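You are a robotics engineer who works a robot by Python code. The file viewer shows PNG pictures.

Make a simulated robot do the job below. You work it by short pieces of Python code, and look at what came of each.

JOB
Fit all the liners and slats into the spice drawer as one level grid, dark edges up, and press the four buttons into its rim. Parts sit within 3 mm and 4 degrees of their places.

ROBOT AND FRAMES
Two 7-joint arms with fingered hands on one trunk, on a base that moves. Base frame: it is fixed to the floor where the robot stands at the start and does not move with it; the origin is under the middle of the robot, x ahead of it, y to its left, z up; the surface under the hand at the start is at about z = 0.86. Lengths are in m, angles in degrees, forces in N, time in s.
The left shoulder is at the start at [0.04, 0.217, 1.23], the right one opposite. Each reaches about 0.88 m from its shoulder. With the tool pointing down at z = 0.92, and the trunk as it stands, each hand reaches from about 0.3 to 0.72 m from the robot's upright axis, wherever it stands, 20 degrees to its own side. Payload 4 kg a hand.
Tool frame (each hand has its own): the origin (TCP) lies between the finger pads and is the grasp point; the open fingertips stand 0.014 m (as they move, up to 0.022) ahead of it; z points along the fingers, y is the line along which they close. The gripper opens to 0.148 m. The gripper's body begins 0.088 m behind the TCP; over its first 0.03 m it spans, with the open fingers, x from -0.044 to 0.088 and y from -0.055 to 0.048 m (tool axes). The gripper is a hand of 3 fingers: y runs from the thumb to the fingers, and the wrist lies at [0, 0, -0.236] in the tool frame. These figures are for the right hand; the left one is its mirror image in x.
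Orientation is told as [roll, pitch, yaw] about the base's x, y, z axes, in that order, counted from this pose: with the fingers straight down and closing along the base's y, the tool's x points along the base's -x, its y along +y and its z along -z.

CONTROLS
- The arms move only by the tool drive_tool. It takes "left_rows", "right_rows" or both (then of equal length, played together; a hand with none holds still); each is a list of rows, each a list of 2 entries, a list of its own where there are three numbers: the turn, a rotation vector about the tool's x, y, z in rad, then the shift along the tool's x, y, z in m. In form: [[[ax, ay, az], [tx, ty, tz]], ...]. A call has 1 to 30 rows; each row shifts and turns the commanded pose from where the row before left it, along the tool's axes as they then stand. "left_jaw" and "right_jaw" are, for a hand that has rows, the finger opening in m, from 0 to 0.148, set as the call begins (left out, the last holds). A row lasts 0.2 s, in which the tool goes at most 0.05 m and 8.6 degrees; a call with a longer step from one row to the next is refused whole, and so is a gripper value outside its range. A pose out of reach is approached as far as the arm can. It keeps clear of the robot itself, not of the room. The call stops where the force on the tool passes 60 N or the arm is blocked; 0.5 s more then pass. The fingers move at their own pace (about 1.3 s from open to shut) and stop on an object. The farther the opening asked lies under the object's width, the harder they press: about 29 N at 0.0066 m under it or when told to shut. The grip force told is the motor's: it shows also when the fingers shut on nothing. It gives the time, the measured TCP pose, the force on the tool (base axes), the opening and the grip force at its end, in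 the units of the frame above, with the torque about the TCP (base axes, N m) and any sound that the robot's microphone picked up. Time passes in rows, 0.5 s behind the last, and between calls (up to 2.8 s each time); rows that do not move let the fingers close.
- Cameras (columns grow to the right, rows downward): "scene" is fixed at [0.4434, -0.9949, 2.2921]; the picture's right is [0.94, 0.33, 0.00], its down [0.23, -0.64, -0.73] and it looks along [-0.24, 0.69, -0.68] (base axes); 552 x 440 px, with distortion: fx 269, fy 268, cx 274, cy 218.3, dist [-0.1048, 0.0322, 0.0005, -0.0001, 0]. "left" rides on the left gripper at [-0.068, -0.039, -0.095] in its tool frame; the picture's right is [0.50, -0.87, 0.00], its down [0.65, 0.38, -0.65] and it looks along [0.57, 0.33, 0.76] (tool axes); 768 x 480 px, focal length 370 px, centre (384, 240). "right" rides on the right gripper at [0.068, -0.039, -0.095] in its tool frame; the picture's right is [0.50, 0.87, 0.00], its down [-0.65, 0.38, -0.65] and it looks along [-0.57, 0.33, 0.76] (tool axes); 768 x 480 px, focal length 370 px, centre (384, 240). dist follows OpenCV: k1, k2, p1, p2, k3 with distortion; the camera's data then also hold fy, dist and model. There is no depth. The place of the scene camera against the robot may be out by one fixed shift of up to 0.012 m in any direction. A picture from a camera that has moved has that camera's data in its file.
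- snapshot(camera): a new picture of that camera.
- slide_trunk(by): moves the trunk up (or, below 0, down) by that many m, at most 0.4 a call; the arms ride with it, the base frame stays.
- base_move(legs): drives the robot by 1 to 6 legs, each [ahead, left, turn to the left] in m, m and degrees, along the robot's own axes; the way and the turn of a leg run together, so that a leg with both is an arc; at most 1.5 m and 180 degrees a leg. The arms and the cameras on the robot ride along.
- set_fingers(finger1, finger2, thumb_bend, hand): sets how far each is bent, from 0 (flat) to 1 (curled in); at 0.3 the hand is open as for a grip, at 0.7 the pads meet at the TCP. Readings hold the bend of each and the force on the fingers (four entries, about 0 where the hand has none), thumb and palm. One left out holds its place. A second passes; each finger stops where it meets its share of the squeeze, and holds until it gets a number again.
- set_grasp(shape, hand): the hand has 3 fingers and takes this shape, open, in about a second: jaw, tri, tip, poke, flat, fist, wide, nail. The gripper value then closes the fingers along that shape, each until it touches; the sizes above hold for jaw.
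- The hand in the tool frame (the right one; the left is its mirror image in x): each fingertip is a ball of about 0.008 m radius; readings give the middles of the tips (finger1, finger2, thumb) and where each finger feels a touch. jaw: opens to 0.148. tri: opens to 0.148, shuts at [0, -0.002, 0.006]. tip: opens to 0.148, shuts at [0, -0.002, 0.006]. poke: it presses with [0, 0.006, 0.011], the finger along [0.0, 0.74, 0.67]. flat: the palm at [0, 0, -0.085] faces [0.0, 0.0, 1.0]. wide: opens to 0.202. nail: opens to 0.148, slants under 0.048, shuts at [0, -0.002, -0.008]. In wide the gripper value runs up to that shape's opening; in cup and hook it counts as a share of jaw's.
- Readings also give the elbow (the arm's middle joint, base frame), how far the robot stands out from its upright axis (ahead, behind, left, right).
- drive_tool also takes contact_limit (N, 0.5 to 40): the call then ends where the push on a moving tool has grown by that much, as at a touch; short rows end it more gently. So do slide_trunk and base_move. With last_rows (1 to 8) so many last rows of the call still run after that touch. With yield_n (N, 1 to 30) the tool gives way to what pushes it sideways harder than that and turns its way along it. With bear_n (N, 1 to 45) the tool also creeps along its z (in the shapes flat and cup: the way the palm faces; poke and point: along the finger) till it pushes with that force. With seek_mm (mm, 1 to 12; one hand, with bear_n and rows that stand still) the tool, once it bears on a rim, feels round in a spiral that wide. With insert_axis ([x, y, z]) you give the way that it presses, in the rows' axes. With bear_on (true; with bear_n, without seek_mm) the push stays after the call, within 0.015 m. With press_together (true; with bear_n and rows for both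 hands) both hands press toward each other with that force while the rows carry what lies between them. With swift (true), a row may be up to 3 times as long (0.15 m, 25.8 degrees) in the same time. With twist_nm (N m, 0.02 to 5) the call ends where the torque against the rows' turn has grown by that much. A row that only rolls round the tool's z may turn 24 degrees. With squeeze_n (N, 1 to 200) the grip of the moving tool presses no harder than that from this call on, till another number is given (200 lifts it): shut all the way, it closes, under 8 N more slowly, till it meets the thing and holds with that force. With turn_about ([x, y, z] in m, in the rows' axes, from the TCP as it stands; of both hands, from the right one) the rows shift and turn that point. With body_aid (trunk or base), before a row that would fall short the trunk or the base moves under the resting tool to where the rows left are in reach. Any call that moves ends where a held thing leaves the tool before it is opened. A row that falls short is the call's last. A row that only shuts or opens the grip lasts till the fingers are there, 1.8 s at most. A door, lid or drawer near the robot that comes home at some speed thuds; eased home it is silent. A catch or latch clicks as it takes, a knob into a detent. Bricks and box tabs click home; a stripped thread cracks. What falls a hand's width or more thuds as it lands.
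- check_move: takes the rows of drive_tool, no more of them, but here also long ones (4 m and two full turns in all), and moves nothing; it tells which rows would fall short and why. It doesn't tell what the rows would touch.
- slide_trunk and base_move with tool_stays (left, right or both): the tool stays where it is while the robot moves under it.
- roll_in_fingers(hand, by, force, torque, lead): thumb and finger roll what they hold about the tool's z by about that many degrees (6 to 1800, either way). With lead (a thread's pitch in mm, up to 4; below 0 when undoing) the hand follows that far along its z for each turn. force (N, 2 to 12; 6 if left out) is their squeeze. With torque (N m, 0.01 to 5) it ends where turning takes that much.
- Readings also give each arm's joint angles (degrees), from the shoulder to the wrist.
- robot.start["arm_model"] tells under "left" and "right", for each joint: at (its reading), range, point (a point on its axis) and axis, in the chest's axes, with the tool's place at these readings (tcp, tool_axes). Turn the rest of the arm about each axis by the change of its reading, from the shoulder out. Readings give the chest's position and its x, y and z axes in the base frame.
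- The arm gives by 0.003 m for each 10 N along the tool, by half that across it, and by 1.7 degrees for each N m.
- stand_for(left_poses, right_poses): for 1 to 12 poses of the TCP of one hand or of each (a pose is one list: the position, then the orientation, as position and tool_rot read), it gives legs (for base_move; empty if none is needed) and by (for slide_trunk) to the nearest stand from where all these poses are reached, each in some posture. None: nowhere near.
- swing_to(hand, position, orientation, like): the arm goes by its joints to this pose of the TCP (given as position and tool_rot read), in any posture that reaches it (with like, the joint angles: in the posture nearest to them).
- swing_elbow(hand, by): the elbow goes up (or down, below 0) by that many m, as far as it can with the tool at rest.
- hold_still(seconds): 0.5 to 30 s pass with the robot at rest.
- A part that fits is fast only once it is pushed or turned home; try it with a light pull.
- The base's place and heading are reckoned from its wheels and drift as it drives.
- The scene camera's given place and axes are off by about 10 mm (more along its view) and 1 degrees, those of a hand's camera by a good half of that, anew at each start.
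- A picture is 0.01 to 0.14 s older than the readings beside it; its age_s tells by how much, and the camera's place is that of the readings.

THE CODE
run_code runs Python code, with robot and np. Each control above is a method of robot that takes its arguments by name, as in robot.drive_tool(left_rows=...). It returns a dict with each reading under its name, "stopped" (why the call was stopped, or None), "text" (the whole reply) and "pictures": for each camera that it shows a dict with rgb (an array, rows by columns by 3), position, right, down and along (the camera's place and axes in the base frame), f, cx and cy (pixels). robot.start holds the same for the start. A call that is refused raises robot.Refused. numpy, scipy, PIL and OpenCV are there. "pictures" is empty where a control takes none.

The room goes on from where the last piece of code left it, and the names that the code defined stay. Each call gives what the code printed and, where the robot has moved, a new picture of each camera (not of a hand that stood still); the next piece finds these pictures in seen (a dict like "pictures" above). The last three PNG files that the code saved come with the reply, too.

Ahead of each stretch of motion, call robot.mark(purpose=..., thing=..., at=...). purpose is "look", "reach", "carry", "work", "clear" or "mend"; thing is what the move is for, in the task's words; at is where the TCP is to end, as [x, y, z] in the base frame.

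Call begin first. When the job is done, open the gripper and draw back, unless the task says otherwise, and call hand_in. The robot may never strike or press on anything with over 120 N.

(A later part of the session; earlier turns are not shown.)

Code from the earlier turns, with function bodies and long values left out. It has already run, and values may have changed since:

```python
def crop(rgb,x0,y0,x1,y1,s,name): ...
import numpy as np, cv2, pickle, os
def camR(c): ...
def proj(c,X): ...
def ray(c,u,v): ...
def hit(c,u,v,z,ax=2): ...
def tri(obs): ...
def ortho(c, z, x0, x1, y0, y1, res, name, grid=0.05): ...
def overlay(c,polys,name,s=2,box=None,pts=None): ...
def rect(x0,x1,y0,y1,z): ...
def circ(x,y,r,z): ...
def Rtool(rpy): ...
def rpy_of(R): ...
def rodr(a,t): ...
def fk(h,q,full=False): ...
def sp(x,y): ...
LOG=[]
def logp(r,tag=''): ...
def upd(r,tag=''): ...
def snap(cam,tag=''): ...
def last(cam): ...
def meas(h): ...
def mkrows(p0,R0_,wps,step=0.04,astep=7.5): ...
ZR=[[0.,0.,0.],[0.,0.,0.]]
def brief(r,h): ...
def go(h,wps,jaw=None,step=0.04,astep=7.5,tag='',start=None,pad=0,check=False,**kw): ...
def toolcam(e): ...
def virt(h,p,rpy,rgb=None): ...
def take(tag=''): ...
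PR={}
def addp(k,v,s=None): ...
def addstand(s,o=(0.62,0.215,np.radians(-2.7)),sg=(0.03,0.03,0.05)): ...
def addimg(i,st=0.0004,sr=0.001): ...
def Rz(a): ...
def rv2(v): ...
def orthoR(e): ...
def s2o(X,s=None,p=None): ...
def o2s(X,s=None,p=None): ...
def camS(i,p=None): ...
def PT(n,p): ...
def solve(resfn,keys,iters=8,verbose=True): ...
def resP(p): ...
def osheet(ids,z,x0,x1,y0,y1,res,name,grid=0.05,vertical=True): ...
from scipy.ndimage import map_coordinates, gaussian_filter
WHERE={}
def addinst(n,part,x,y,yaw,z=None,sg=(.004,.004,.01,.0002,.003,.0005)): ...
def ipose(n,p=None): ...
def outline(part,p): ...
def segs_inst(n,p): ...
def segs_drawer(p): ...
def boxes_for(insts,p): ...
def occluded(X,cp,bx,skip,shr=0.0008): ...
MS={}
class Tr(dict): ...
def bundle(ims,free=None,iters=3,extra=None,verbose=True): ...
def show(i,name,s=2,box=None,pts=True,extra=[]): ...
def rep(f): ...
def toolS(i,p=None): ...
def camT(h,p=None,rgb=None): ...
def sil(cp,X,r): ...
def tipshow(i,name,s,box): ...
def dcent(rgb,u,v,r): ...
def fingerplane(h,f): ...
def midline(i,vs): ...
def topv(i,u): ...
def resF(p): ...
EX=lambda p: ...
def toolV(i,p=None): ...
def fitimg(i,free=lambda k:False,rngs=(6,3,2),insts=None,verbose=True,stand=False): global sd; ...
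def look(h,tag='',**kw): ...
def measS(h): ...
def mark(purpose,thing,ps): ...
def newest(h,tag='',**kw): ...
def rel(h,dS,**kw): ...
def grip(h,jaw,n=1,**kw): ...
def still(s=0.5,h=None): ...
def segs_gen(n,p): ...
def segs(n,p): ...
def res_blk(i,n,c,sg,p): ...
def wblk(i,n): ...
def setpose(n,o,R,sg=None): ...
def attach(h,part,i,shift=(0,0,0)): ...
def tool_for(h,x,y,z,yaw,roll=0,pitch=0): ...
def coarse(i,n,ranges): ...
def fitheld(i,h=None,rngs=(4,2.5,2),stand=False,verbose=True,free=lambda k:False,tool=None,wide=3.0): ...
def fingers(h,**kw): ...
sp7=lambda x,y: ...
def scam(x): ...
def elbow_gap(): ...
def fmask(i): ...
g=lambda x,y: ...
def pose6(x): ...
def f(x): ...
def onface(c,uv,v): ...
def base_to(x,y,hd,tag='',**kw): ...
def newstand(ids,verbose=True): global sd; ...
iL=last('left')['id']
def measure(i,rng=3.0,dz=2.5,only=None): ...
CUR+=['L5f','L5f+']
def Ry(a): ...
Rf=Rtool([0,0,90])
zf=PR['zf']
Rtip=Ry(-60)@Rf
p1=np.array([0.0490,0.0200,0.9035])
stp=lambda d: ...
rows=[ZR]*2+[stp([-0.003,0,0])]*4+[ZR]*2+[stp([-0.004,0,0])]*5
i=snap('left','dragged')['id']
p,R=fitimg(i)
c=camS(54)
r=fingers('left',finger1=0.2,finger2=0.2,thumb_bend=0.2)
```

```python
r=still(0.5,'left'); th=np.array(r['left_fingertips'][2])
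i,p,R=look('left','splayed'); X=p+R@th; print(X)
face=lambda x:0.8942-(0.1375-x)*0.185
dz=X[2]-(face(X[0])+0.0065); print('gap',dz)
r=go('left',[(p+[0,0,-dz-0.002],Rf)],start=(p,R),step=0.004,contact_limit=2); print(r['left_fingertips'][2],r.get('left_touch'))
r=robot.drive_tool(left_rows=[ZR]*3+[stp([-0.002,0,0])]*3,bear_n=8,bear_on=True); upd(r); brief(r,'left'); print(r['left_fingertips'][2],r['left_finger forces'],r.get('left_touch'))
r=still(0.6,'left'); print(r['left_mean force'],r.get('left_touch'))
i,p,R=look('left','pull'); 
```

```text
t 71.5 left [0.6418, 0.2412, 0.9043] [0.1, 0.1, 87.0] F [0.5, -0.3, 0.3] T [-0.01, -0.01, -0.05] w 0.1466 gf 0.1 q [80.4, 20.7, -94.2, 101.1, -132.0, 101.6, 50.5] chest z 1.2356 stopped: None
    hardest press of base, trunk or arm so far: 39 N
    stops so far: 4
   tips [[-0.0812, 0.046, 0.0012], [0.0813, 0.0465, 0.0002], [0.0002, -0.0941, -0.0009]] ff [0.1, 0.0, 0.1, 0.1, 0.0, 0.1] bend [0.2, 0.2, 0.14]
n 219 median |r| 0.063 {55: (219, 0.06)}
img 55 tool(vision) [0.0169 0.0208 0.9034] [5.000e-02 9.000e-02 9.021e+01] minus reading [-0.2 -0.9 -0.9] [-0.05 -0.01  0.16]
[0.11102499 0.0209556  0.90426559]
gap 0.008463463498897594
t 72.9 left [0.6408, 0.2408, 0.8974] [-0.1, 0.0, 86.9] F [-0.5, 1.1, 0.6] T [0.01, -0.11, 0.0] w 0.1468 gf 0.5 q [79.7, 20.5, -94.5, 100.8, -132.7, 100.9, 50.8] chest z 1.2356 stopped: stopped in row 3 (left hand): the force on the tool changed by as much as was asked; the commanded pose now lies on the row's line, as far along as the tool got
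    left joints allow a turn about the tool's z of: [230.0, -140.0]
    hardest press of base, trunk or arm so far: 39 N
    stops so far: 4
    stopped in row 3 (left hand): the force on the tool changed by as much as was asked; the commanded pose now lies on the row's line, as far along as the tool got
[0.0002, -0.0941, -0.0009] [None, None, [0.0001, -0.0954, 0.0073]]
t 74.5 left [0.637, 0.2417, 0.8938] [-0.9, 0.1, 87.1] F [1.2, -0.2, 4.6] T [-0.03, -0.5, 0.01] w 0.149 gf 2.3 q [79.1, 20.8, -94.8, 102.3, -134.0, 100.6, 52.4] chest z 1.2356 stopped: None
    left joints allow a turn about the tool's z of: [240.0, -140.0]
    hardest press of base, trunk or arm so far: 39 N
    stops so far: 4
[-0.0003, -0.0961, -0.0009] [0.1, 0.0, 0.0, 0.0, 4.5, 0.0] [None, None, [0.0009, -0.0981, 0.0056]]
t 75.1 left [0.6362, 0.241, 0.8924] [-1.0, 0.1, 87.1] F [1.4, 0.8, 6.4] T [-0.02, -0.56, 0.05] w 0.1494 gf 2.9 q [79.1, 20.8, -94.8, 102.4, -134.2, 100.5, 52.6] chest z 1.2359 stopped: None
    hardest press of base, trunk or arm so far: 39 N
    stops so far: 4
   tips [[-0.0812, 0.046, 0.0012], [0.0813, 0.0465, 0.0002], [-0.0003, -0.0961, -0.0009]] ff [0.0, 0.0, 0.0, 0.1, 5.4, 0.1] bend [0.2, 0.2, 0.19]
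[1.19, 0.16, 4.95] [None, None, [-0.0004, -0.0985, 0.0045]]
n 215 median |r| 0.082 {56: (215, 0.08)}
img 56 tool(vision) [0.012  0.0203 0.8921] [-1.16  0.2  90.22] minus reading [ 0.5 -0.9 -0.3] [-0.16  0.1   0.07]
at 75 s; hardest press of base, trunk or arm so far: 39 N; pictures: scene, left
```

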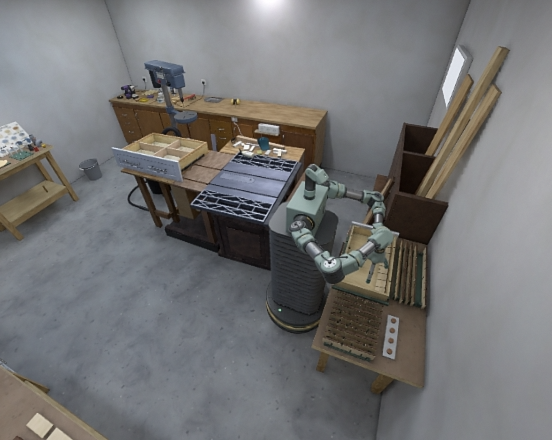

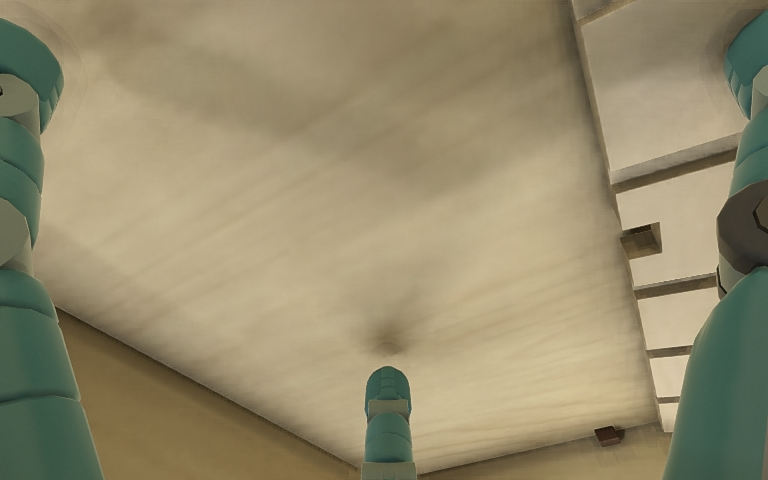

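```python
def footx(i,zz=None):
    # X of the lying liner's front-bottom edge, by the strongest colour step in an ortho strip
    c=camS(i); z=zz or zf+.0118; out=[]
    for Y in (0.03,0.01,-0.02,-0.055,-0.09,-0.14,-0.2):
        xs=np.arange(0.04,0.10,0.0002); pr=0
        for dy in np.arange(-0.004,0.0041,0.001):
            uv=proj(c,np.stack([xs,0*xs+Y+dy,0*xs+z],1)); pr=pr+map_coordinates(LOG[i]['rgb'][...,2].astype(float),[uv[:,1],uv[:,0]],order=1)
        g=np.gradient(gaussian_filter(pr,2)); out.append(round(float(xs[np.argmax(g)]),4))
    return out
print(footx(54),footx(55),footx(56))
r=robot.drive_tool(left_rows=[stp([-0.002,0,0])]*5+[ZR]*2,bear_n=8,bear_on=True); upd(r); brief(r,'left'); print(r['left_fingertips'][2],r['left_finger forces'],r.get('left_touch'),r.get('left_mean force'))
i,p,R=look('left','pull'); print(footx(i))
```

```text
[0.078, 0.0782, 0.0782, 0.0782, 0.0782, 0.078, 0.0778] [0.0774, 0.0776, 0.0778, 0.0776, 0.0776, 0.0776, 0.0774] [0.0774, 0.0774, 0.0774, 0.0774, 0.0772, 0.077, 0.077]
t 76.7 left [0.6282, 0.2421, 0.8901] [-1.4, 0.1, 86.7] F [0.8, -0.4, 5.7] T [0.0, -0.61, 0.02] w 0.1499 gf 2.6 q [78.6, 21.2, -95.2, 104.7, -135.4, 100.6, 54.4] chest z 1.2359 stopped: None
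    left joints allow a turn about the tool's z of: [240.0, -140.0]
    hardest press of base, trunk or arm so far: 39 N
    stops so far: 4
[-0.0002, -0.0967, -0.0015] [0.0, 0.0, 0.1, 0.0, 5.6, 0.0] [None, None, [-0.0001, -0.0993, 0.0038]] [1.37, -0.3, 6.02]
n 219 median |r| 0.070 {57: (219, 0.07)}
img 57 tool(vision) [0.0025 0.0196 0.8888] [-1.4   0.24 89.88] minus reading [-0.9 -2.3 -1.3] [0.   0.14 0.14]
[0.0772, 0.0772, 0.0772, 0.0772, 0.077, 0.077, 0.0492]
at 77 s; hardest press of base, trunk or arm so far: 39 N; pictures: scene, left
```

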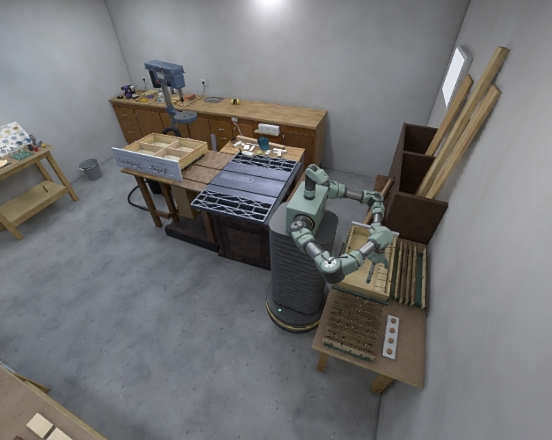

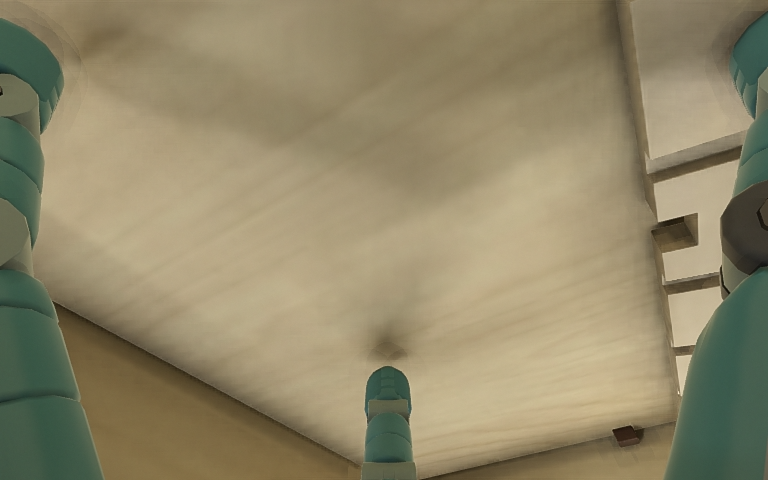

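```python
p,R=toolV(57)
r=go('left',[([0.000,0.020,0.899],Rf)],start=(p,R),step=0.01)
r=fingers('left',finger1=0.0,finger2=0.0,thumb_bend=0.0)
r=still(0.5,'left'); th=np.array(r['left_fingertips'][2])
i,p,R=look('left','flat'); X=p+R@th; print(X)
```

```text
t 77.5 left [0.6232, 0.2421, 0.8964] [0.8, -0.1, 86.8] F [0.1, 1.0, -0.6] T [0.01, 0.0, 0.0] w 0.1461 gf 0.1 q [79.3, 21.1, -94.6, 104.1, -132.8, 101.7, 52.9] chest z 1.2345 stopped: None
    left joints allow a turn about the tool's z of: [240.0, -140.0]
    hardest press of base, trunk or arm so far: 39 N
    stops so far: 4
t 78.4 left [0.6232, 0.242, 0.8968] [1.1, -0.2, 86.8] F [0.3, -0.4, 0.3] T [0.01, 0.02, 0.02] w 0.1796 gf 0.0 q [79.4, 21.1, -94.6, 104.0, -132.6, 101.8, 52.7] chest z 1.2345 stopped: None
    hardest press of base, trunk or arm so far: 39 N
    stops so far: 4
   tips [[-0.0984, 0.0556, -0.014], [0.0971, 0.0559, -0.0135], [-0.0002, -0.1117, -0.0136]] ff [0.0, 0.1, 0.0, 0.0, 0.1, 0.0] bend [0.0, 0.0, 0.01] None
t 78.9 left [0.6232, 0.242, 0.8968] [1.1, -0.2, 86.8] F [0.4, 0.0, 0.3] T [-0.01, -0.03, -0.02] w 0.1796 gf 0.0 q [79.4, 21.1, -94.6, 104.0, -132.6, 101.8, 52.7] chest z 1.2345 stopped: None
    hardest press of base, trunk or arm so far: 39 N
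    stops so far: 4
   tips [[-0.0984, 0.0556, -0.014], [0.0971, 0.0559, -0.0135], [-0.0002, -0.1117, -0.0136]] ff [0.0, 0.0, 0.1, 0.0, 0.0, 0.1] bend [0.0, 0.0, 0.01]
n 235 median |r| 0.072 {58: (235, 0.07)}
img 58 tool(vision) [-6.000e-04  2.060e-02  8.966e-01] [ 9.900e-01 -7.000e-02  8.979e+01] minus reading [ 1.  -0.9 -0.2] [-0.11  0.13 -0.05]
[0.11135302 0.02040518 0.90826111]
at 79 s; hardest press of base, trunk or arm so far: 39 N; pictures: scene, left
```

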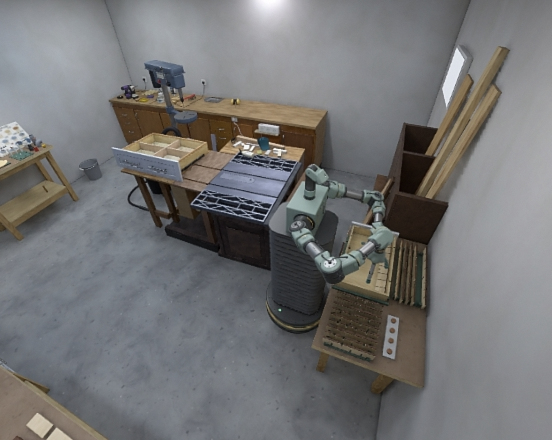

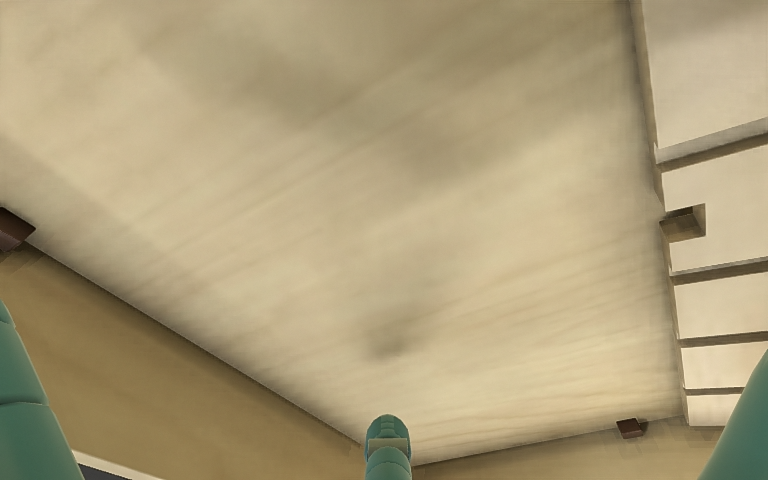

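```python
p,R=toolV(58)
r=go('left',[(p+[0.004,0,-0.008],R,0.008),(p+[0.004,0,-0.016],R,0.003)],start=(p,R),contact_limit=2.5); print(r['left_fingertips'][2],r.get('left_touch'))
r=robot.drive_tool(left_rows=[ZR]*2+[stp([-0.002,0,0])]*4,bear_n=6,bear_on=True); upd(r); brief(r,'left'); print(r['left_fingertips'][2],r['left_finger forces'],r.get('left_touch'))
i,p,R=look('left','pull'); print(footx(i))
```

```text
t 80.7 left [0.6279, 0.2419, 0.8836] [0.6, -0.1, 86.9] F [0.6, 0.1, 2.5] T [0.0, -0.17, 0.05] w 0.1785 gf 0.8 q [78.1, 20.8, -95.2, 102.5, -133.6, 100.4, 52.5] chest z 1.2345 stopped: stopped in row 5 (left hand): the force on the tool changed by as much as was asked; the commanded pose now lies on the row's line, as far along as the tool got
    left joints allow a turn about the tool's z of: [240.0, -140.0]
    hardest press of base, trunk or arm so far: 39 N
    stops so far: 4
    stopped in row 5 (left hand): the force on the tool changed by as much as was asked; the commanded pose now lies on the row's line, as far along as the tool got
[-0.0001, -0.1116, -0.0141] [None, None, [0.0003, -0.112, -0.0081]]
t 82.5 left [0.6202, 0.2438, 0.882] [0.6, -0.4, 86.9] F [0.3, -0.5, 4.5] T [-0.01, -0.45, 0.03] w 0.1802 gf 1.4 q [77.8, 20.9, -95.5, 103.9, -134.3, 100.6, 53.9] chest z 1.2346 stopped: None
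    left joints allow a turn about the tool's z of: [240.0, -140.0]
    hardest press of base, trunk or arm so far: 39 N
    stops so far: 4
[0.0003, -0.1118, -0.015] [0.0, 0.0, 0.1, 0.0, 3.8, 0.0] [None, None, [0.0005, -0.1145, -0.0095]]
n 192 median |r| 0.082 {59: (192, 0.08)}
img 59 tool(vision) [-0.005   0.0202  0.8805] [ 0.49 -0.21 89.93] minus reading [-0.4 -3.  -1.5] [-0.11  0.19 -0.02]
[0.0768, 0.0768, 0.0766, 0.0766, 0.0764, 0.0762, 0.076]
at 82 s; hardest press of base, trunk or arm so far: 39 N; pictures: scene, left
```

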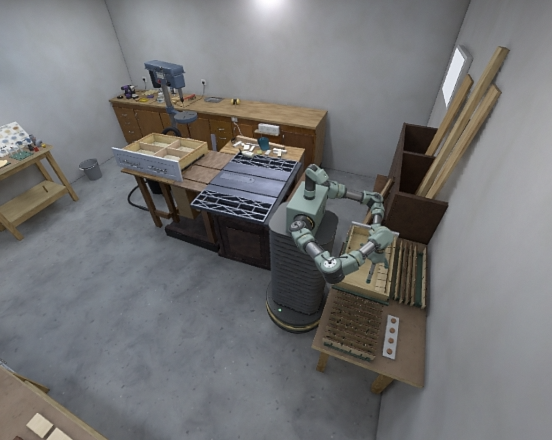

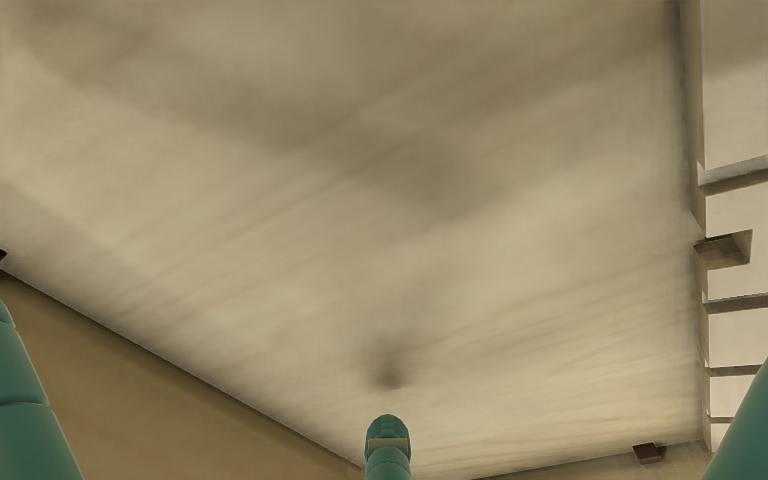

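```python
crop(LOG[59]['rgb'],660,130,768,330,6,'a.png')
c=camS(58)
for uv in [(655.5,149),(658,165.5),(671,272),(673,282)]: print(np.round(hit(c,*uv,zf+.0118),4))
c=camS(59)
for uv in [(705,171),(705,196),(707,303),(707,313)]: print(np.round(hit(c,*uv,zf+.0118),4))
print(toolV(58)[0],toolS(58)[0])
```

```text
[ 0.0774 -0.0023  0.883 ]
[ 0.0775 -0.0087  0.883 ]
[ 0.0775 -0.0625  0.883 ]
[ 0.0777 -0.0693  0.883 ]
[ 0.0769 -0.0027  0.883 ]
[ 0.0767 -0.0115  0.883 ]
[ 0.0764 -0.0638  0.883 ]
[ 0.0763 -0.0703  0.883 ]
[-5.64339026e-04  2.06215605e-02  8.96584315e-01] [-0.00152845  0.02153678  0.8968    ]
at 82 s; hardest press of base, trunk or arm so far: 39 N; pictures: a.png
```

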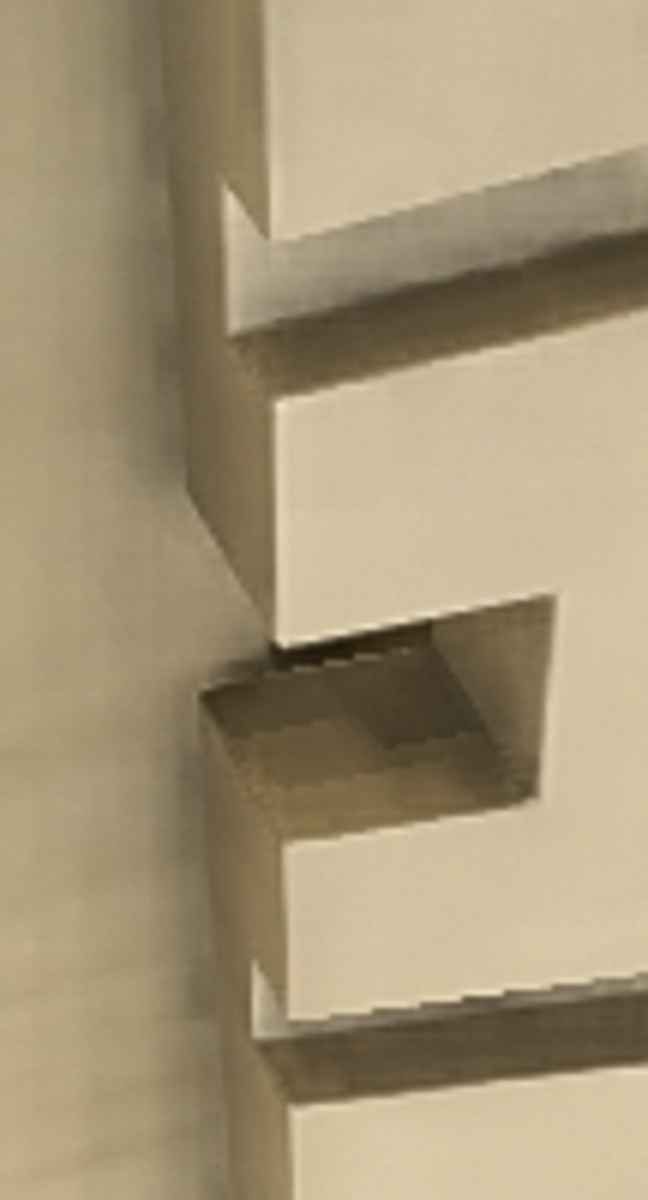

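```python
p,R=measS('left')
r=go('left',[(p+[0.002,0,0.008],R,0.008),(p+[0.013,-0.027,0.008],R,0.02),(p+[0.013,-0.027,-0.002],R,0.003)],start=(p,R),contact_limit=7); print(r['left_fingertips'][2],r.get('left_touch'),r['left_finger forces'])
r=robot.drive_tool(left_rows=[ZR]*2+[stp([-0.002,0,0])]*4,bear_n=11,bear_on=True); upd(r); brief(r,'left'); print(r['left_fingertips'][2],r['left_finger forces'],r.get('left_touch'))
i,p,R=look('left','pull'); print(footx(i))
```

```text
t 86.0 left [0.6336, 0.2141, 0.8841] [-0.5, -0.3, 86.7] F [1.2, -0.9, 3.9] T [0.03, -0.43, -0.06] w 0.1777 gf 1.9 q [78.3, 16.5, -95.4, 99.1, -134.3, 100.4, 53.4] chest z 1.2345 stopped: stopped in row 8 (left hand): the force on the tool changed by as much as was asked; the commanded pose now lies on the row's line, as far along as the tool got
    left joints allow a turn about the tool's z of: [240.0, -140.0]
    hardest press of base, trunk or arm so far: 39 N
    stops so far: 4
    stopped in row 8 (left hand): the force on the tool changed by as much as was asked; the commanded pose now lies on the row's line, as far along as the tool got
[0.0005, -0.1086, -0.0125] [None, None, [-0.0043, -0.1144, -0.0078]] [0.1, 0.0, 0.1, 0.0, 3.8, 0.0]
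t 87.9 left [0.6255, 0.215, 0.8788] [-0.3, 0.0, 86.5] F [0.2, -0.7, 7.0] T [-0.01, -0.8, -0.05] w 0.181 gf 4.1 q [77.6, 16.8, -95.6, 100.5, -134.8, 100.2, 54.5] chest z 1.2363 stopped: None
    left joints allow a turn about the tool's z of: [240.0, -140.0]
    hardest press of base, trunk or arm so far: 39 N
    stops so far: 4
[0.0001, -0.1136, -0.0151] [0.1, 0.0, 0.0, 0.0, 7.7, 0.0] [None, None, [-0.0023, -0.1165, -0.0126]]
n 205 median |r| 0.067 {60: (205, 0.07)}
img 60 tool(vision) [ 0.0014 -0.0064  0.8786] [-3.700e-01 -6.000e-02  8.953e+01] minus reading [-0.8 -1.1 -0.2] [-0.07 -0.06 -0.01]
[0.0436, 0.0778, 0.0776, 0.0776, 0.0774, 0.077, 0.0768]
at 88 s; hardest press of base, trunk or arm so far: 39 N; pictures: scene, left
```

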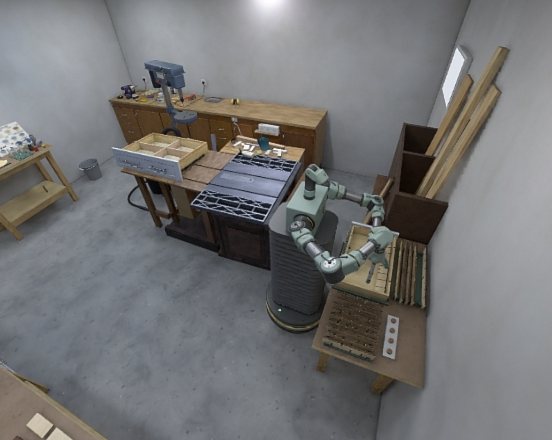

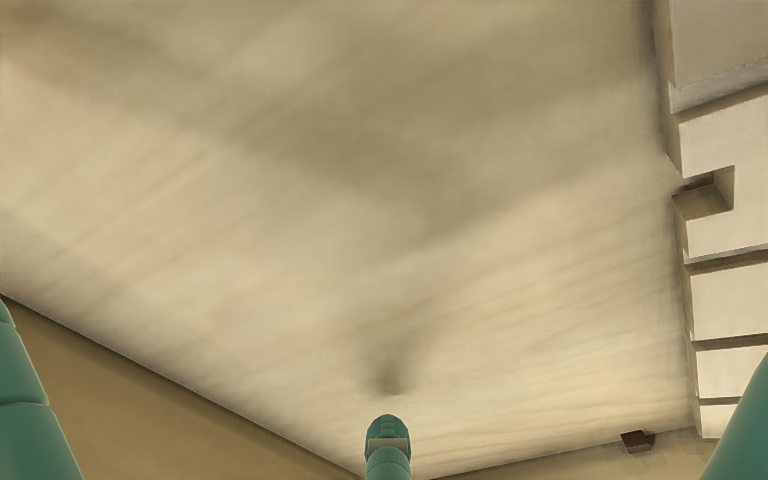

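```python
r=robot.drive_tool(left_rows=[stp([-0.002,0.0008,0])]*2+[stp([-0.002,0,0])]*4+[ZR]*3,bear_n=12,bear_on=True); upd(r); brief(r,'left'); print(r['left_fingertips'][2],r['left_finger forces'],r.get('left_touch'),r.get('left_mean force'))
i,p,R=look('left','pull'); print(footx(i))
e=snap('right','pull'); crop(e['rgb'],380,100,640,320,5,'a.png')
```

```text
t 90.5 left [0.6114, 0.2163, 0.8745] [-1.2, 0.0, 86.4] F [-3.1, -0.9, 9.7] T [-0.05, -1.33, -0.16] w 0.1798 gf 5.9 q [77.0, 17.3, -96.2, 103.9, -136.9, 100.2, 57.5] chest z 1.2353 stopped: None
    left joints allow a turn about the tool's z of: [240.0, -140.0]
    hardest press of base, trunk or arm so far: 39 N
    stops so far: 4
[0.0006, -0.1121, -0.0148] [0.0, 0.0, 0.1, 0.0, 12.6, 0.1] [None, None, [-0.0041, -0.118, -0.011]] [-0.98, -1.07, 10.87]
n 182 median |r| 0.074 {61: (182, 0.07)}
img 61 tool(vision) [-0.0124 -0.0061  0.8746] [-1.27  0.   89.43] minus reading [-0.5 -1.4  0.1] [-0.07  0.   -0.02]
[0.052, 0.077, 0.077, 0.0768, 0.0768, 0.0764, 0.0474]
at 91 s; hardest press of base, trunk or arm so far: 39 N; pictures: scene, left, a.png
```

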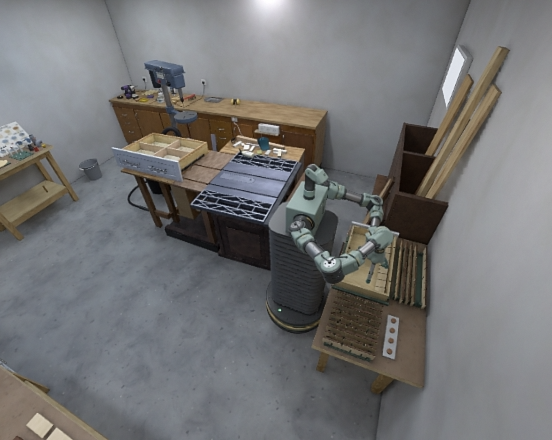

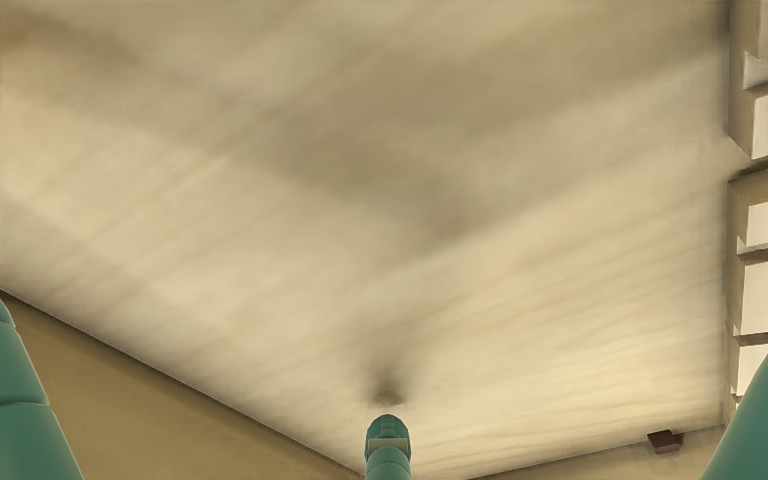

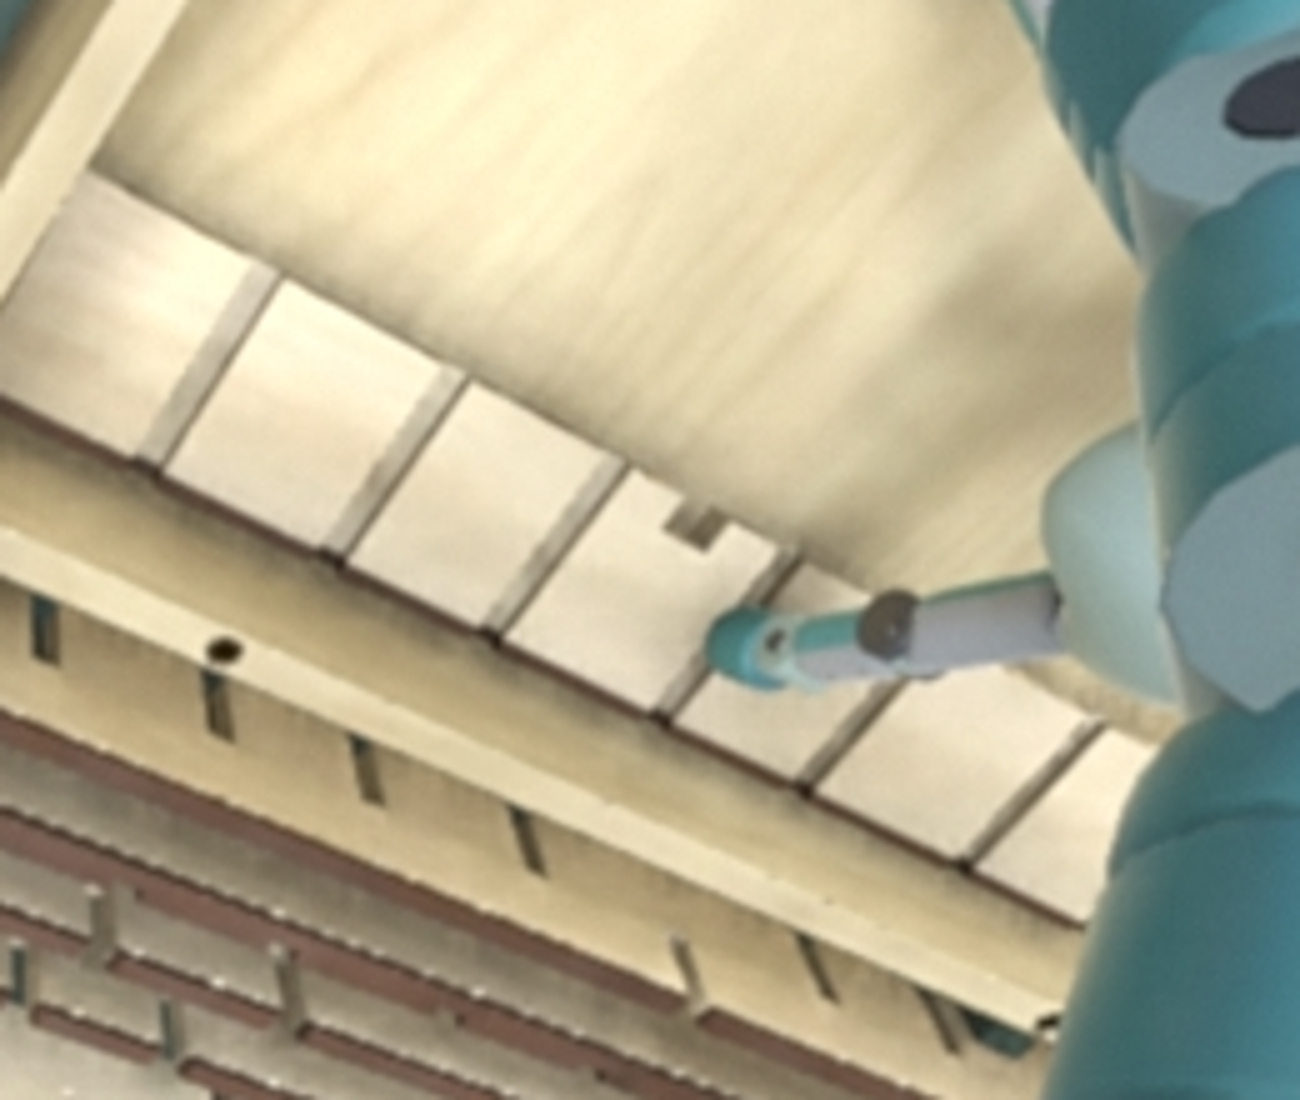

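```python
p,R=measS('left')
r=go('left',[(p+[0.003,0,0.012],R,0.004),(np.array([0.030,-0.025,0.915]),R,0.02)],start=(p,R),contact_limit=20); print(r['left_fingertips'][2],r.get('left_touch'),r['left_finger forces'])
r=fingers('left',finger1=0.657,finger2=0.657,thumb_bend=0.33)
r=still(1.0,'left')
i,p,R=look('left','V'); print(footx(i)); print(np.round([p+R@np.array(t) for t in r['left_fingertips']],4))
```

```text
t 94.1 left [0.6489, 0.1974, 0.91] [1.6, -0.3, 87.3] F [-8.6, 4.5, 0.0] T [-0.01, 0.04, 0.3] w 0.1736 gf 4.2 q [81.3, 13.2, -94.0, 92.2, -129.2, 102.4, 48.8] chest z 1.2352 stopped: None
    left joints allow a turn about the tool's z of: [230.0, -140.0]
    hardest press of base, trunk or arm so far: 39 N
    stops so far: 4
[-0.0002, -0.105, -0.0094] [None, None, [0.0016, -0.1131, -0.0053]] [0.1, 0.0, 0.0, 0.0, 8.5, 0.1]
t 95.5 left [0.6535, 0.1963, 0.9109] [1.1, -0.2, 86.8] F [0.5, -0.5, 0.3] T [-0.02, 0.0, -0.02] w 0.0973 gf 0.0 q [81.5, 13.2, -94.0, 92.2, -129.5, 102.1, 48.4] chest z 1.2351 stopped: None
    hardest press of base, trunk or arm so far: 39 N
    stops so far: 4
   tips [[-0.0294, 0.017, 0.011], [0.0297, 0.017, 0.0121], [-0.0002, -0.0918, 0.001]] ff [0.0, 0.1, 0.0, 0.0, 0.0, 0.1] bend [0.55, 0.55, 0.31] None
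t 96.5 left [0.6535, 0.1964, 0.9107] [1.1, -0.2, 86.8] F [0.1, -0.3, 0.6] T [-0.02, 0.04, 0.01] w 0.0863 gf 0.2 q [81.5, 13.2, -94.0, 92.1, -129.4, 102.1, 48.4] chest z 1.2351 stopped: None
    hardest press of base, trunk or arm so far: 39 N
    stops so far: 4
   tips [[-0.0153, 0.0077, 0.0063], [0.0155, 0.0093, 0.0062], [0.0009, -0.0921, 0.0009]] ff [0.0, 0.0, 0.1, 0.0, 0.1, 0.0] bend [0.65, 0.65, 0.32]
n 165 median |r| 0.125 {63: (165, 0.12)}
img 63 tool(vision) [ 0.0305 -0.0244  0.9095] [ 1.12 -0.13 89.92] minus reading [-0.6 -2.  -1.2] [0.02 0.07 0.07]
[0.0556, 0.0774, 0.0774, 0.0772, 0.0772, 0.077, 0.0768]
[[ 0.0227 -0.009   0.9034]
 [ 0.0211 -0.0398  0.9035]
 [ 0.1226 -0.0254  0.9068]]
at 97 s; hardest press of base, trunk or arm so far: 39 N; pictures: scene, left
```

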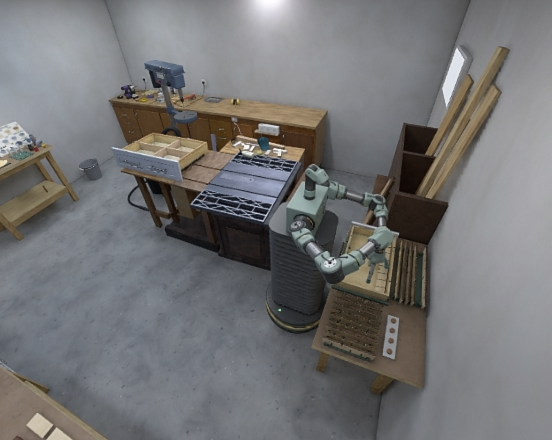

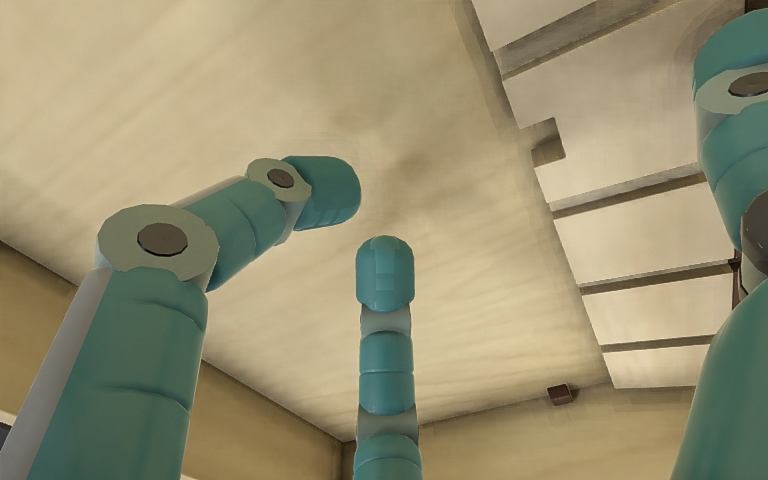

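```python
p,R=toolV(63)
r=go('left',[([0.040,-0.038,0.911],Rf,0.01)],start=(p,R),jaw=0.138,pad=3); print(r['left_fingertips'])
p,R=measS('left')
r=go('left',[(p+[0.010,0,0],R,0.005),(p+[0.020,0,0],R,0.0015)],start=(p,R),contact_limit=2); print(r['left_fingertips'][2],r.get('left_touch'),r['left_finger forces'])
i,p,R=look('left','V'); print(np.round([p+R@np.array(t) for t in r['left_fingertips']],4))
```

```text
t 97.7 left [0.6602, 0.1846, 0.9098] [0.0, -0.2, 86.8] F [-0.3, -0.2, 0.1] T [-0.02, 0.02, -0.03] w 0.1372 gf 0.1 q [81.7, 11.2, -94.1, 89.8, -130.0, 101.7, 48.3] chest z 1.2351 stopped: None
    left joints allow a turn about the tool's z of: [230.0, -140.0]
    hardest press of base, trunk or arm so far: 39 N
    stops so far: 4
[[-0.0676, 0.039, 0.0062], [0.066, 0.0373, 0.0057], [0.0, -0.0773, 0.0049]]
t 99.8 left [0.6769, 0.1812, 0.9099] [-0.1, -0.2, 86.8] F [0.2, -0.2, -0.1] T [-0.01, 0.01, -0.05] w 0.1377 gf 0.1 q [81.8, 10.1, -94.3, 85.5, -129.1, 100.8, 45.4] chest z 1.2351 stopped: stopped in row 8 (left hand): the force on the tool changed by as much as was asked; the commanded pose now lies on the row's line, as far along as the tool got
    left joints allow a turn about the tool's z of: [220.0, -150.0]
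    hardest press of base, trunk or arm so far: 39 N
    stops so far: 4
    stopped in row 8 (left hand): the force on the tool changed by as much as was asked; the commanded pose now lies on the row's line, as far along as the tool got
[-0.0001, -0.0763, 0.0063] [None, None, [0.0003, -0.0857, -0.0167]] [0.0, 0.0, 0.0, 0.0, 0.5, 0.1]
n 180 median |r| 0.127 {64: (180, 0.12)}
img 64 tool(vision) [ 0.0546 -0.0385  0.9084] [-0.15 -0.14 89.85] minus reading [-0.8 -2.2 -1.5] [-0.05  0.06  0.  ]
[[ 0.0157  0.0292  0.9022]
 [ 0.0171 -0.1044  0.9024]
 [ 0.1309 -0.0386  0.9023]]
at 100 s; hardest press of base, trunk or arm so far: 39 N; pictures: scene, left
```

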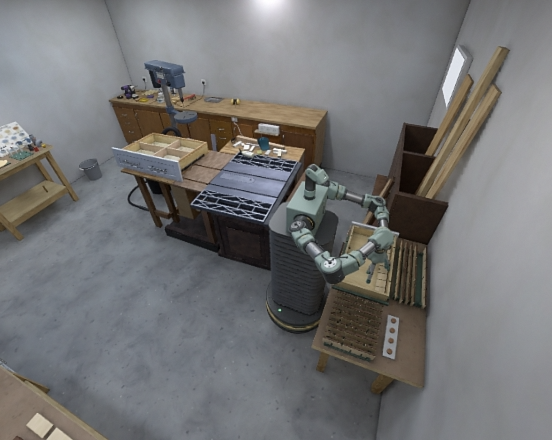

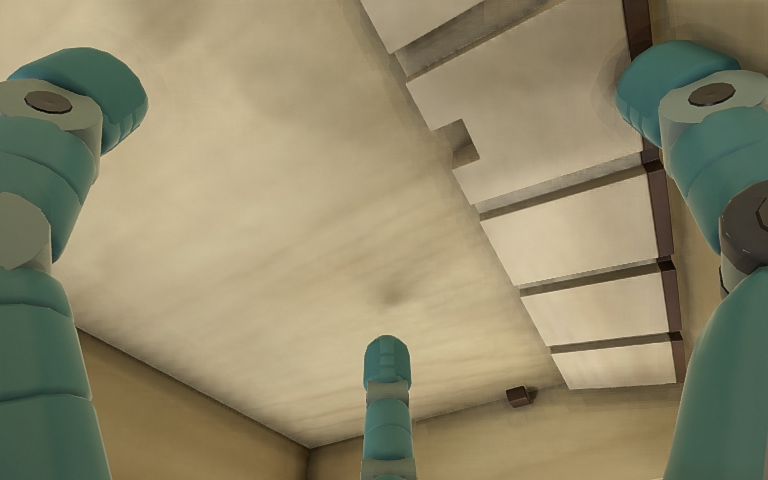

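```python
p,R=measS('left'); kn=np.array([0,-0.0857,-0.0167]); K=p+R@kn
R2_=Ry(-5.5)@R; p2=K-R2_@kn+[0.0003,0,0]
r=go('left',[(p2,R2_),(p2+[0,0,-0.006],R2_,0.002)],start=(p,R),astep=2,contact_limit=4); print(r['left_fingertips'][2],r.get('left_touch'),r['left_finger forces'])
r=robot.drive_tool(left_rows=[ZR]*5,bear_n=11,bear_on=True); upd(r); brief(r,'left'); print(r['left_fingertips'][2],r['left_finger forces'],r.get('left_touch'),r.get('left_mean force'))
i,p,R=look('left','V'); print(footx(i)); print(np.round([p+R@np.array(t) for t in r['left_fingertips']],4), np.round(p+R@np.array(r['left_touch'][2]),4))
```

```text
t 101.8 left [0.677, 0.1796, 0.8994] [-5.7, -0.1, 86.7] F [-3.3, 0.2, 0.3] T [-0.02, -0.1, -0.02] w 0.1369 gf 0.1 q [80.9, 10.9, -95.6, 90.1, -135.1, 98.5, 51.4] chest z 1.2351 stopped: stopped in row 6 (left hand): the force on the tool changed by as much as was asked; the commanded pose now lies on the row's line, as far along as the tool got
    left joints allow a turn about the tool's z of: [230.0, -140.0]
    hardest press of base, trunk or arm so far: 39 N
    stops so far: 4
    stopped in row 6 (left hand): the force on the tool changed by as much as was asked; the commanded pose now lies on the row's line, as far along as the tool got
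[0.0003, -0.0761, 0.0065] [None, None, [0.0002, -0.0808, 0.0086]] [0.0, 0.1, 0.0, 0.0, 4.8, 0.1]
t 102.9 left [0.6781, 0.1791, 0.8976] [-6.5, 0.0, 86.9] F [-7.3, 1.2, 8.6] T [-0.05, -0.71, 0.06] w 0.138 gf 0.0 q [80.6, 10.9, -95.8, 90.5, -136.0, 98.0, 52.3] chest z 1.2356 stopped: None
    left joints allow a turn about the tool's z of: [230.0, -140.0]
    hardest press of base, trunk or arm so far: 39 N
    stops so far: 4
[0.0003, -0.0761, 0.0065] [0.0, 0.1, 0.1, 0.1, 13.5, 0.0] [None, None, [0.0004, -0.0802, 0.0095]] [-6.19, 0.89, 6.16]
n 86 median |r| 0.105 {65: (86, 0.1)}
img 65 tool(vision) [ 0.0551 -0.0398  0.8962] [-6.650e+00  4.000e-02  8.993e+01] minus reading [-1.5 -1.4 -1.4] [-0.15  0.04 -0.02]
[0.0414, 0.0772, 0.077, 0.077, 0.0768, 0.0764, 0.0762]
[[ 0.0172  0.0278  0.8855]
 [ 0.0187 -0.1058  0.8863]
 [ 0.1315 -0.0402  0.8986]] [ 0.1359 -0.0403  0.8961]
at 103 s; hardest press of base, trunk or arm so far: 39 N; pictures: scene, left
```

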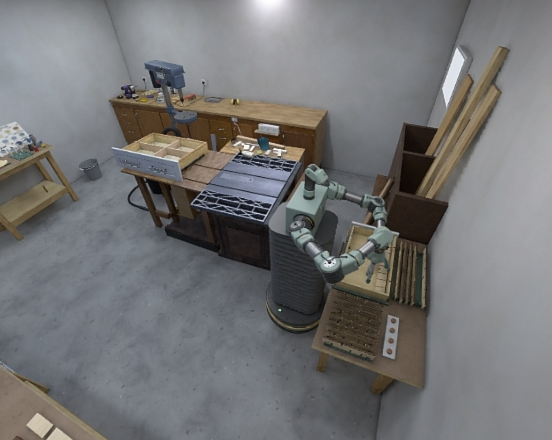

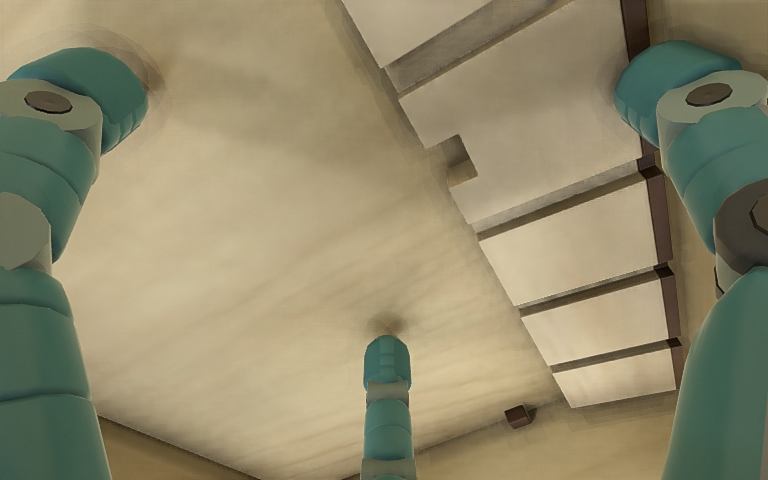

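```python
p,R=measS('left'); stpR=lambda d:[[0.,0.,0.],[float(a) for a in R.T@np.array(d)]]
r=robot.drive_tool(left_rows=[stpR([-0.0015,0,0])]*8,bear_n=11,bear_on=True); upd(r); brief(r,'left'); print(r['left_fingertips'][2],r['left_finger forces'],r.get('left_touch'))
i,p,R=look('left','V'); print(footx(i)); print(np.round([p+R@np.array(t) for t in r['left_fingertips']],4), np.round(p+R@np.array(r['left_touch'][2]),4))
```

```text
t 105.2 left [0.6693, 0.1804, 0.8926] [-7.2, 0.0, 86.9] F [1.9, 1.0, 10.1] T [-0.03, -0.82, 0.06] w 0.1392 gf 0.0 q [80.2, 11.3, -96.2, 93.0, -137.5, 98.0, 54.6] chest z 1.2357 stopped: None
    left joints allow a turn about the tool's z of: [240.0, -140.0]
    hardest press of base, trunk or arm so far: 39 N
    stops so far: 4
[0.0, -0.0815, 0.0038] [0.0, 0.1, 0.1, 0.0, 9.2, 0.1] [None, None, [-0.0006, -0.082, 0.0094]]
n 83 median |r| 0.087 {66: (83, 0.09)}
img 66 tool(vision) [ 0.0486 -0.0389  0.8925] [-7.24  0.13 90.07] minus reading [ 0.8 -1.4 -0.1] [-0.04  0.13  0.12]
[0.0552, 0.0774, 0.0772, 0.0772, 0.0772, 0.077, 0.0768]
[[ 0.0106  0.0287  0.8813]
 [ 0.0124 -0.1049  0.8823]
 [ 0.1299 -0.0388  0.899 ]] [ 0.1311 -0.0382  0.8936]
at 105 s; hardest press of base, trunk or arm so far: 39 N; pictures: scene, left
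```

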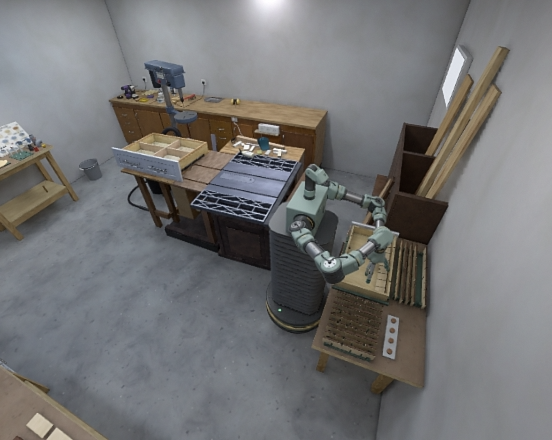

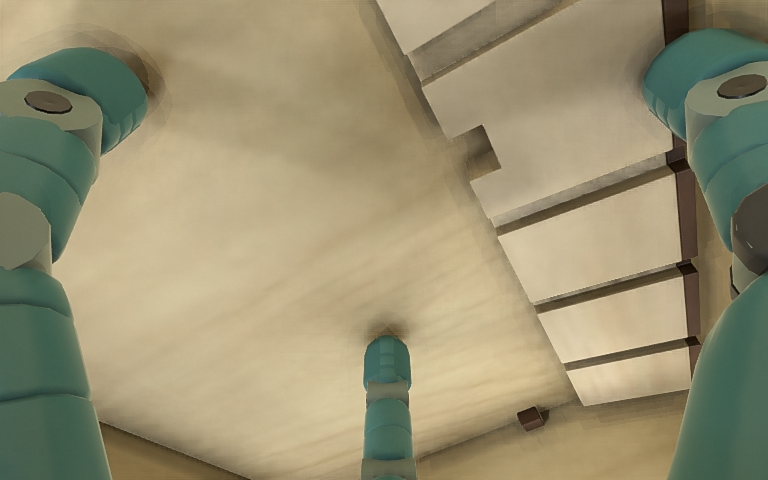

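```python
print([(e['id'],e['cam'],e['tag']) for e in LOG[42:47]])
i=44; e=LOG[i]; addimg(i,0.0015,0.004); WHERE[i]=[n for n in CUR]
for rng in (8,4,2): MS[i]=measure(i,rng); bundle([i],free=lambda k:k.startswith('i44_'),verbose=rng==2)
crop(e['rgb'],300,35,360,95,14,'a.png')
crop(LOG[66]['rgb'],505,395,555,440,16,'b.png')
```

```text
[(42, 'left', 'regrip L5'), (43, 'left', 'regrip L5'), (44, 'left', 'eased'), (45, 'left', 'fallen'), (46, 'scene', '')]
n 1448 median |r| 0.190 {44: (1448, 0.19)}
at 105 s; hardest press of base, trunk or arm so far: 39 N; pictures: a.png, b.png
```

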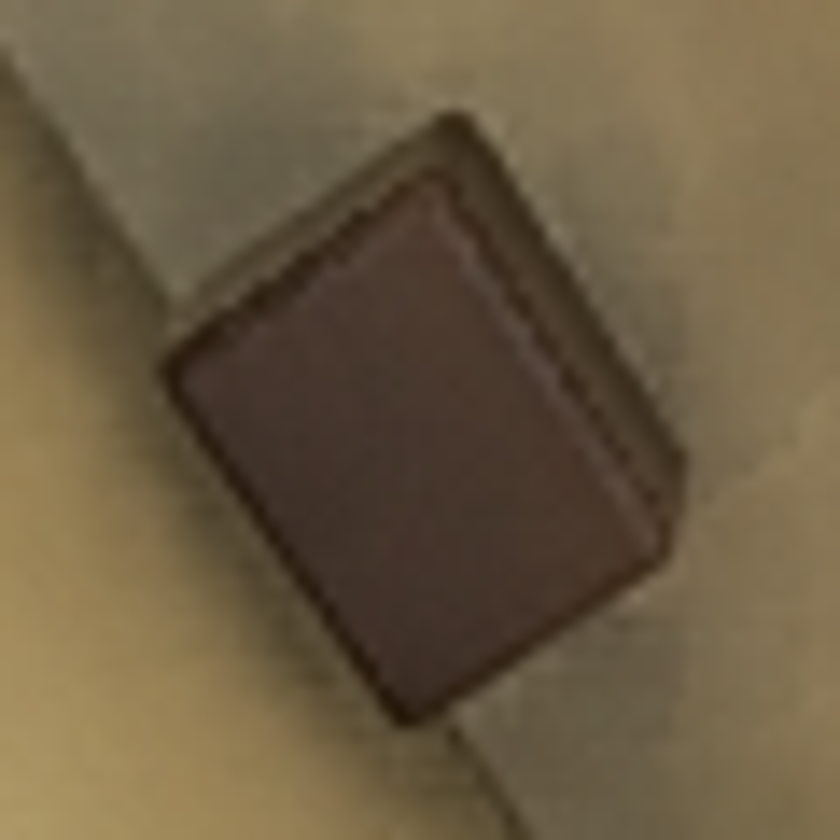

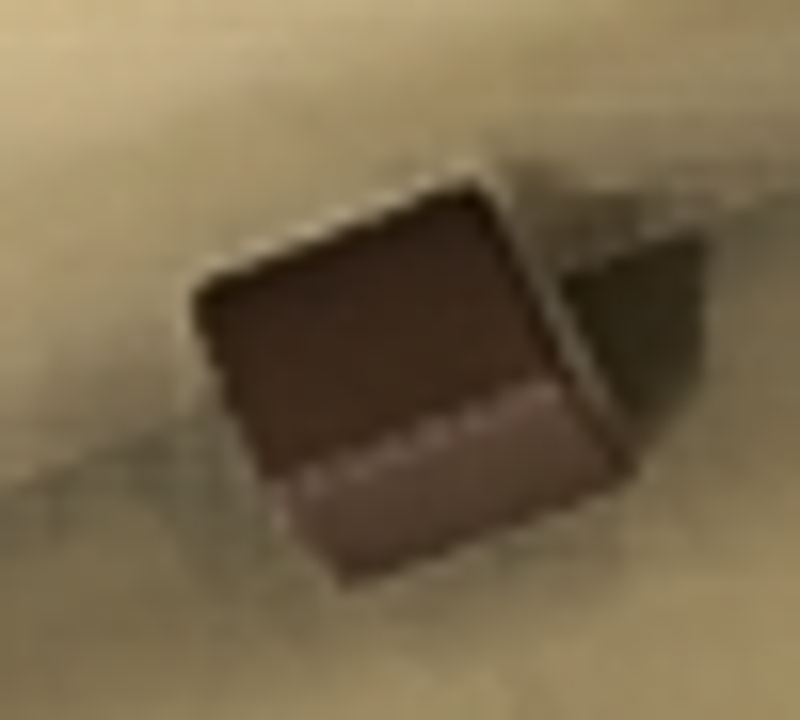

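```python
from PIL import Image
a=snap('left'); b=snap('right'); c=snap('scene')
print(a if not isinstance(a,dict) else a.keys())
print(len(LOG))
for i in range(len(LOG)-3,len(LOG)):
    print(i,{k:(v if not hasattr(v,'shape') else v.shape) for k,v in LOG[i].items() if k in('cam','tag','stand','rgb')})
    Image.fromarray(LOG[i]['rgb']).resize((LOG[i]['rgb'].shape[1]*2,LOG[i]['rgb'].shape[0]*2),Image.BICUBIC).save(f'/tmp/v{i}.png')
```

```text
dict_keys(['position', 'right', 'down', 'along', 'f', 'cx', 'cy', 'age_s', 'rgb', 'cam', 'tag', 'stand', 'id', 'tcp', 'rpy', 'tips', 'q', 'base'])
70
67 {'rgb': (480, 768, 3), 'cam': 'left', 'tag': '', 'stand': 4}
68 {'rgb': (480, 768, 3), 'cam': 'right', 'tag': '', 'stand': 4}
69 {'rgb': (440, 552, 3), 'cam': 'scene', 'tag': '', 'stand': 4}
at 105 s; hardest press of base, trunk or arm so far: 39 N; pictures: v67.png, v68.png, v69.png
```

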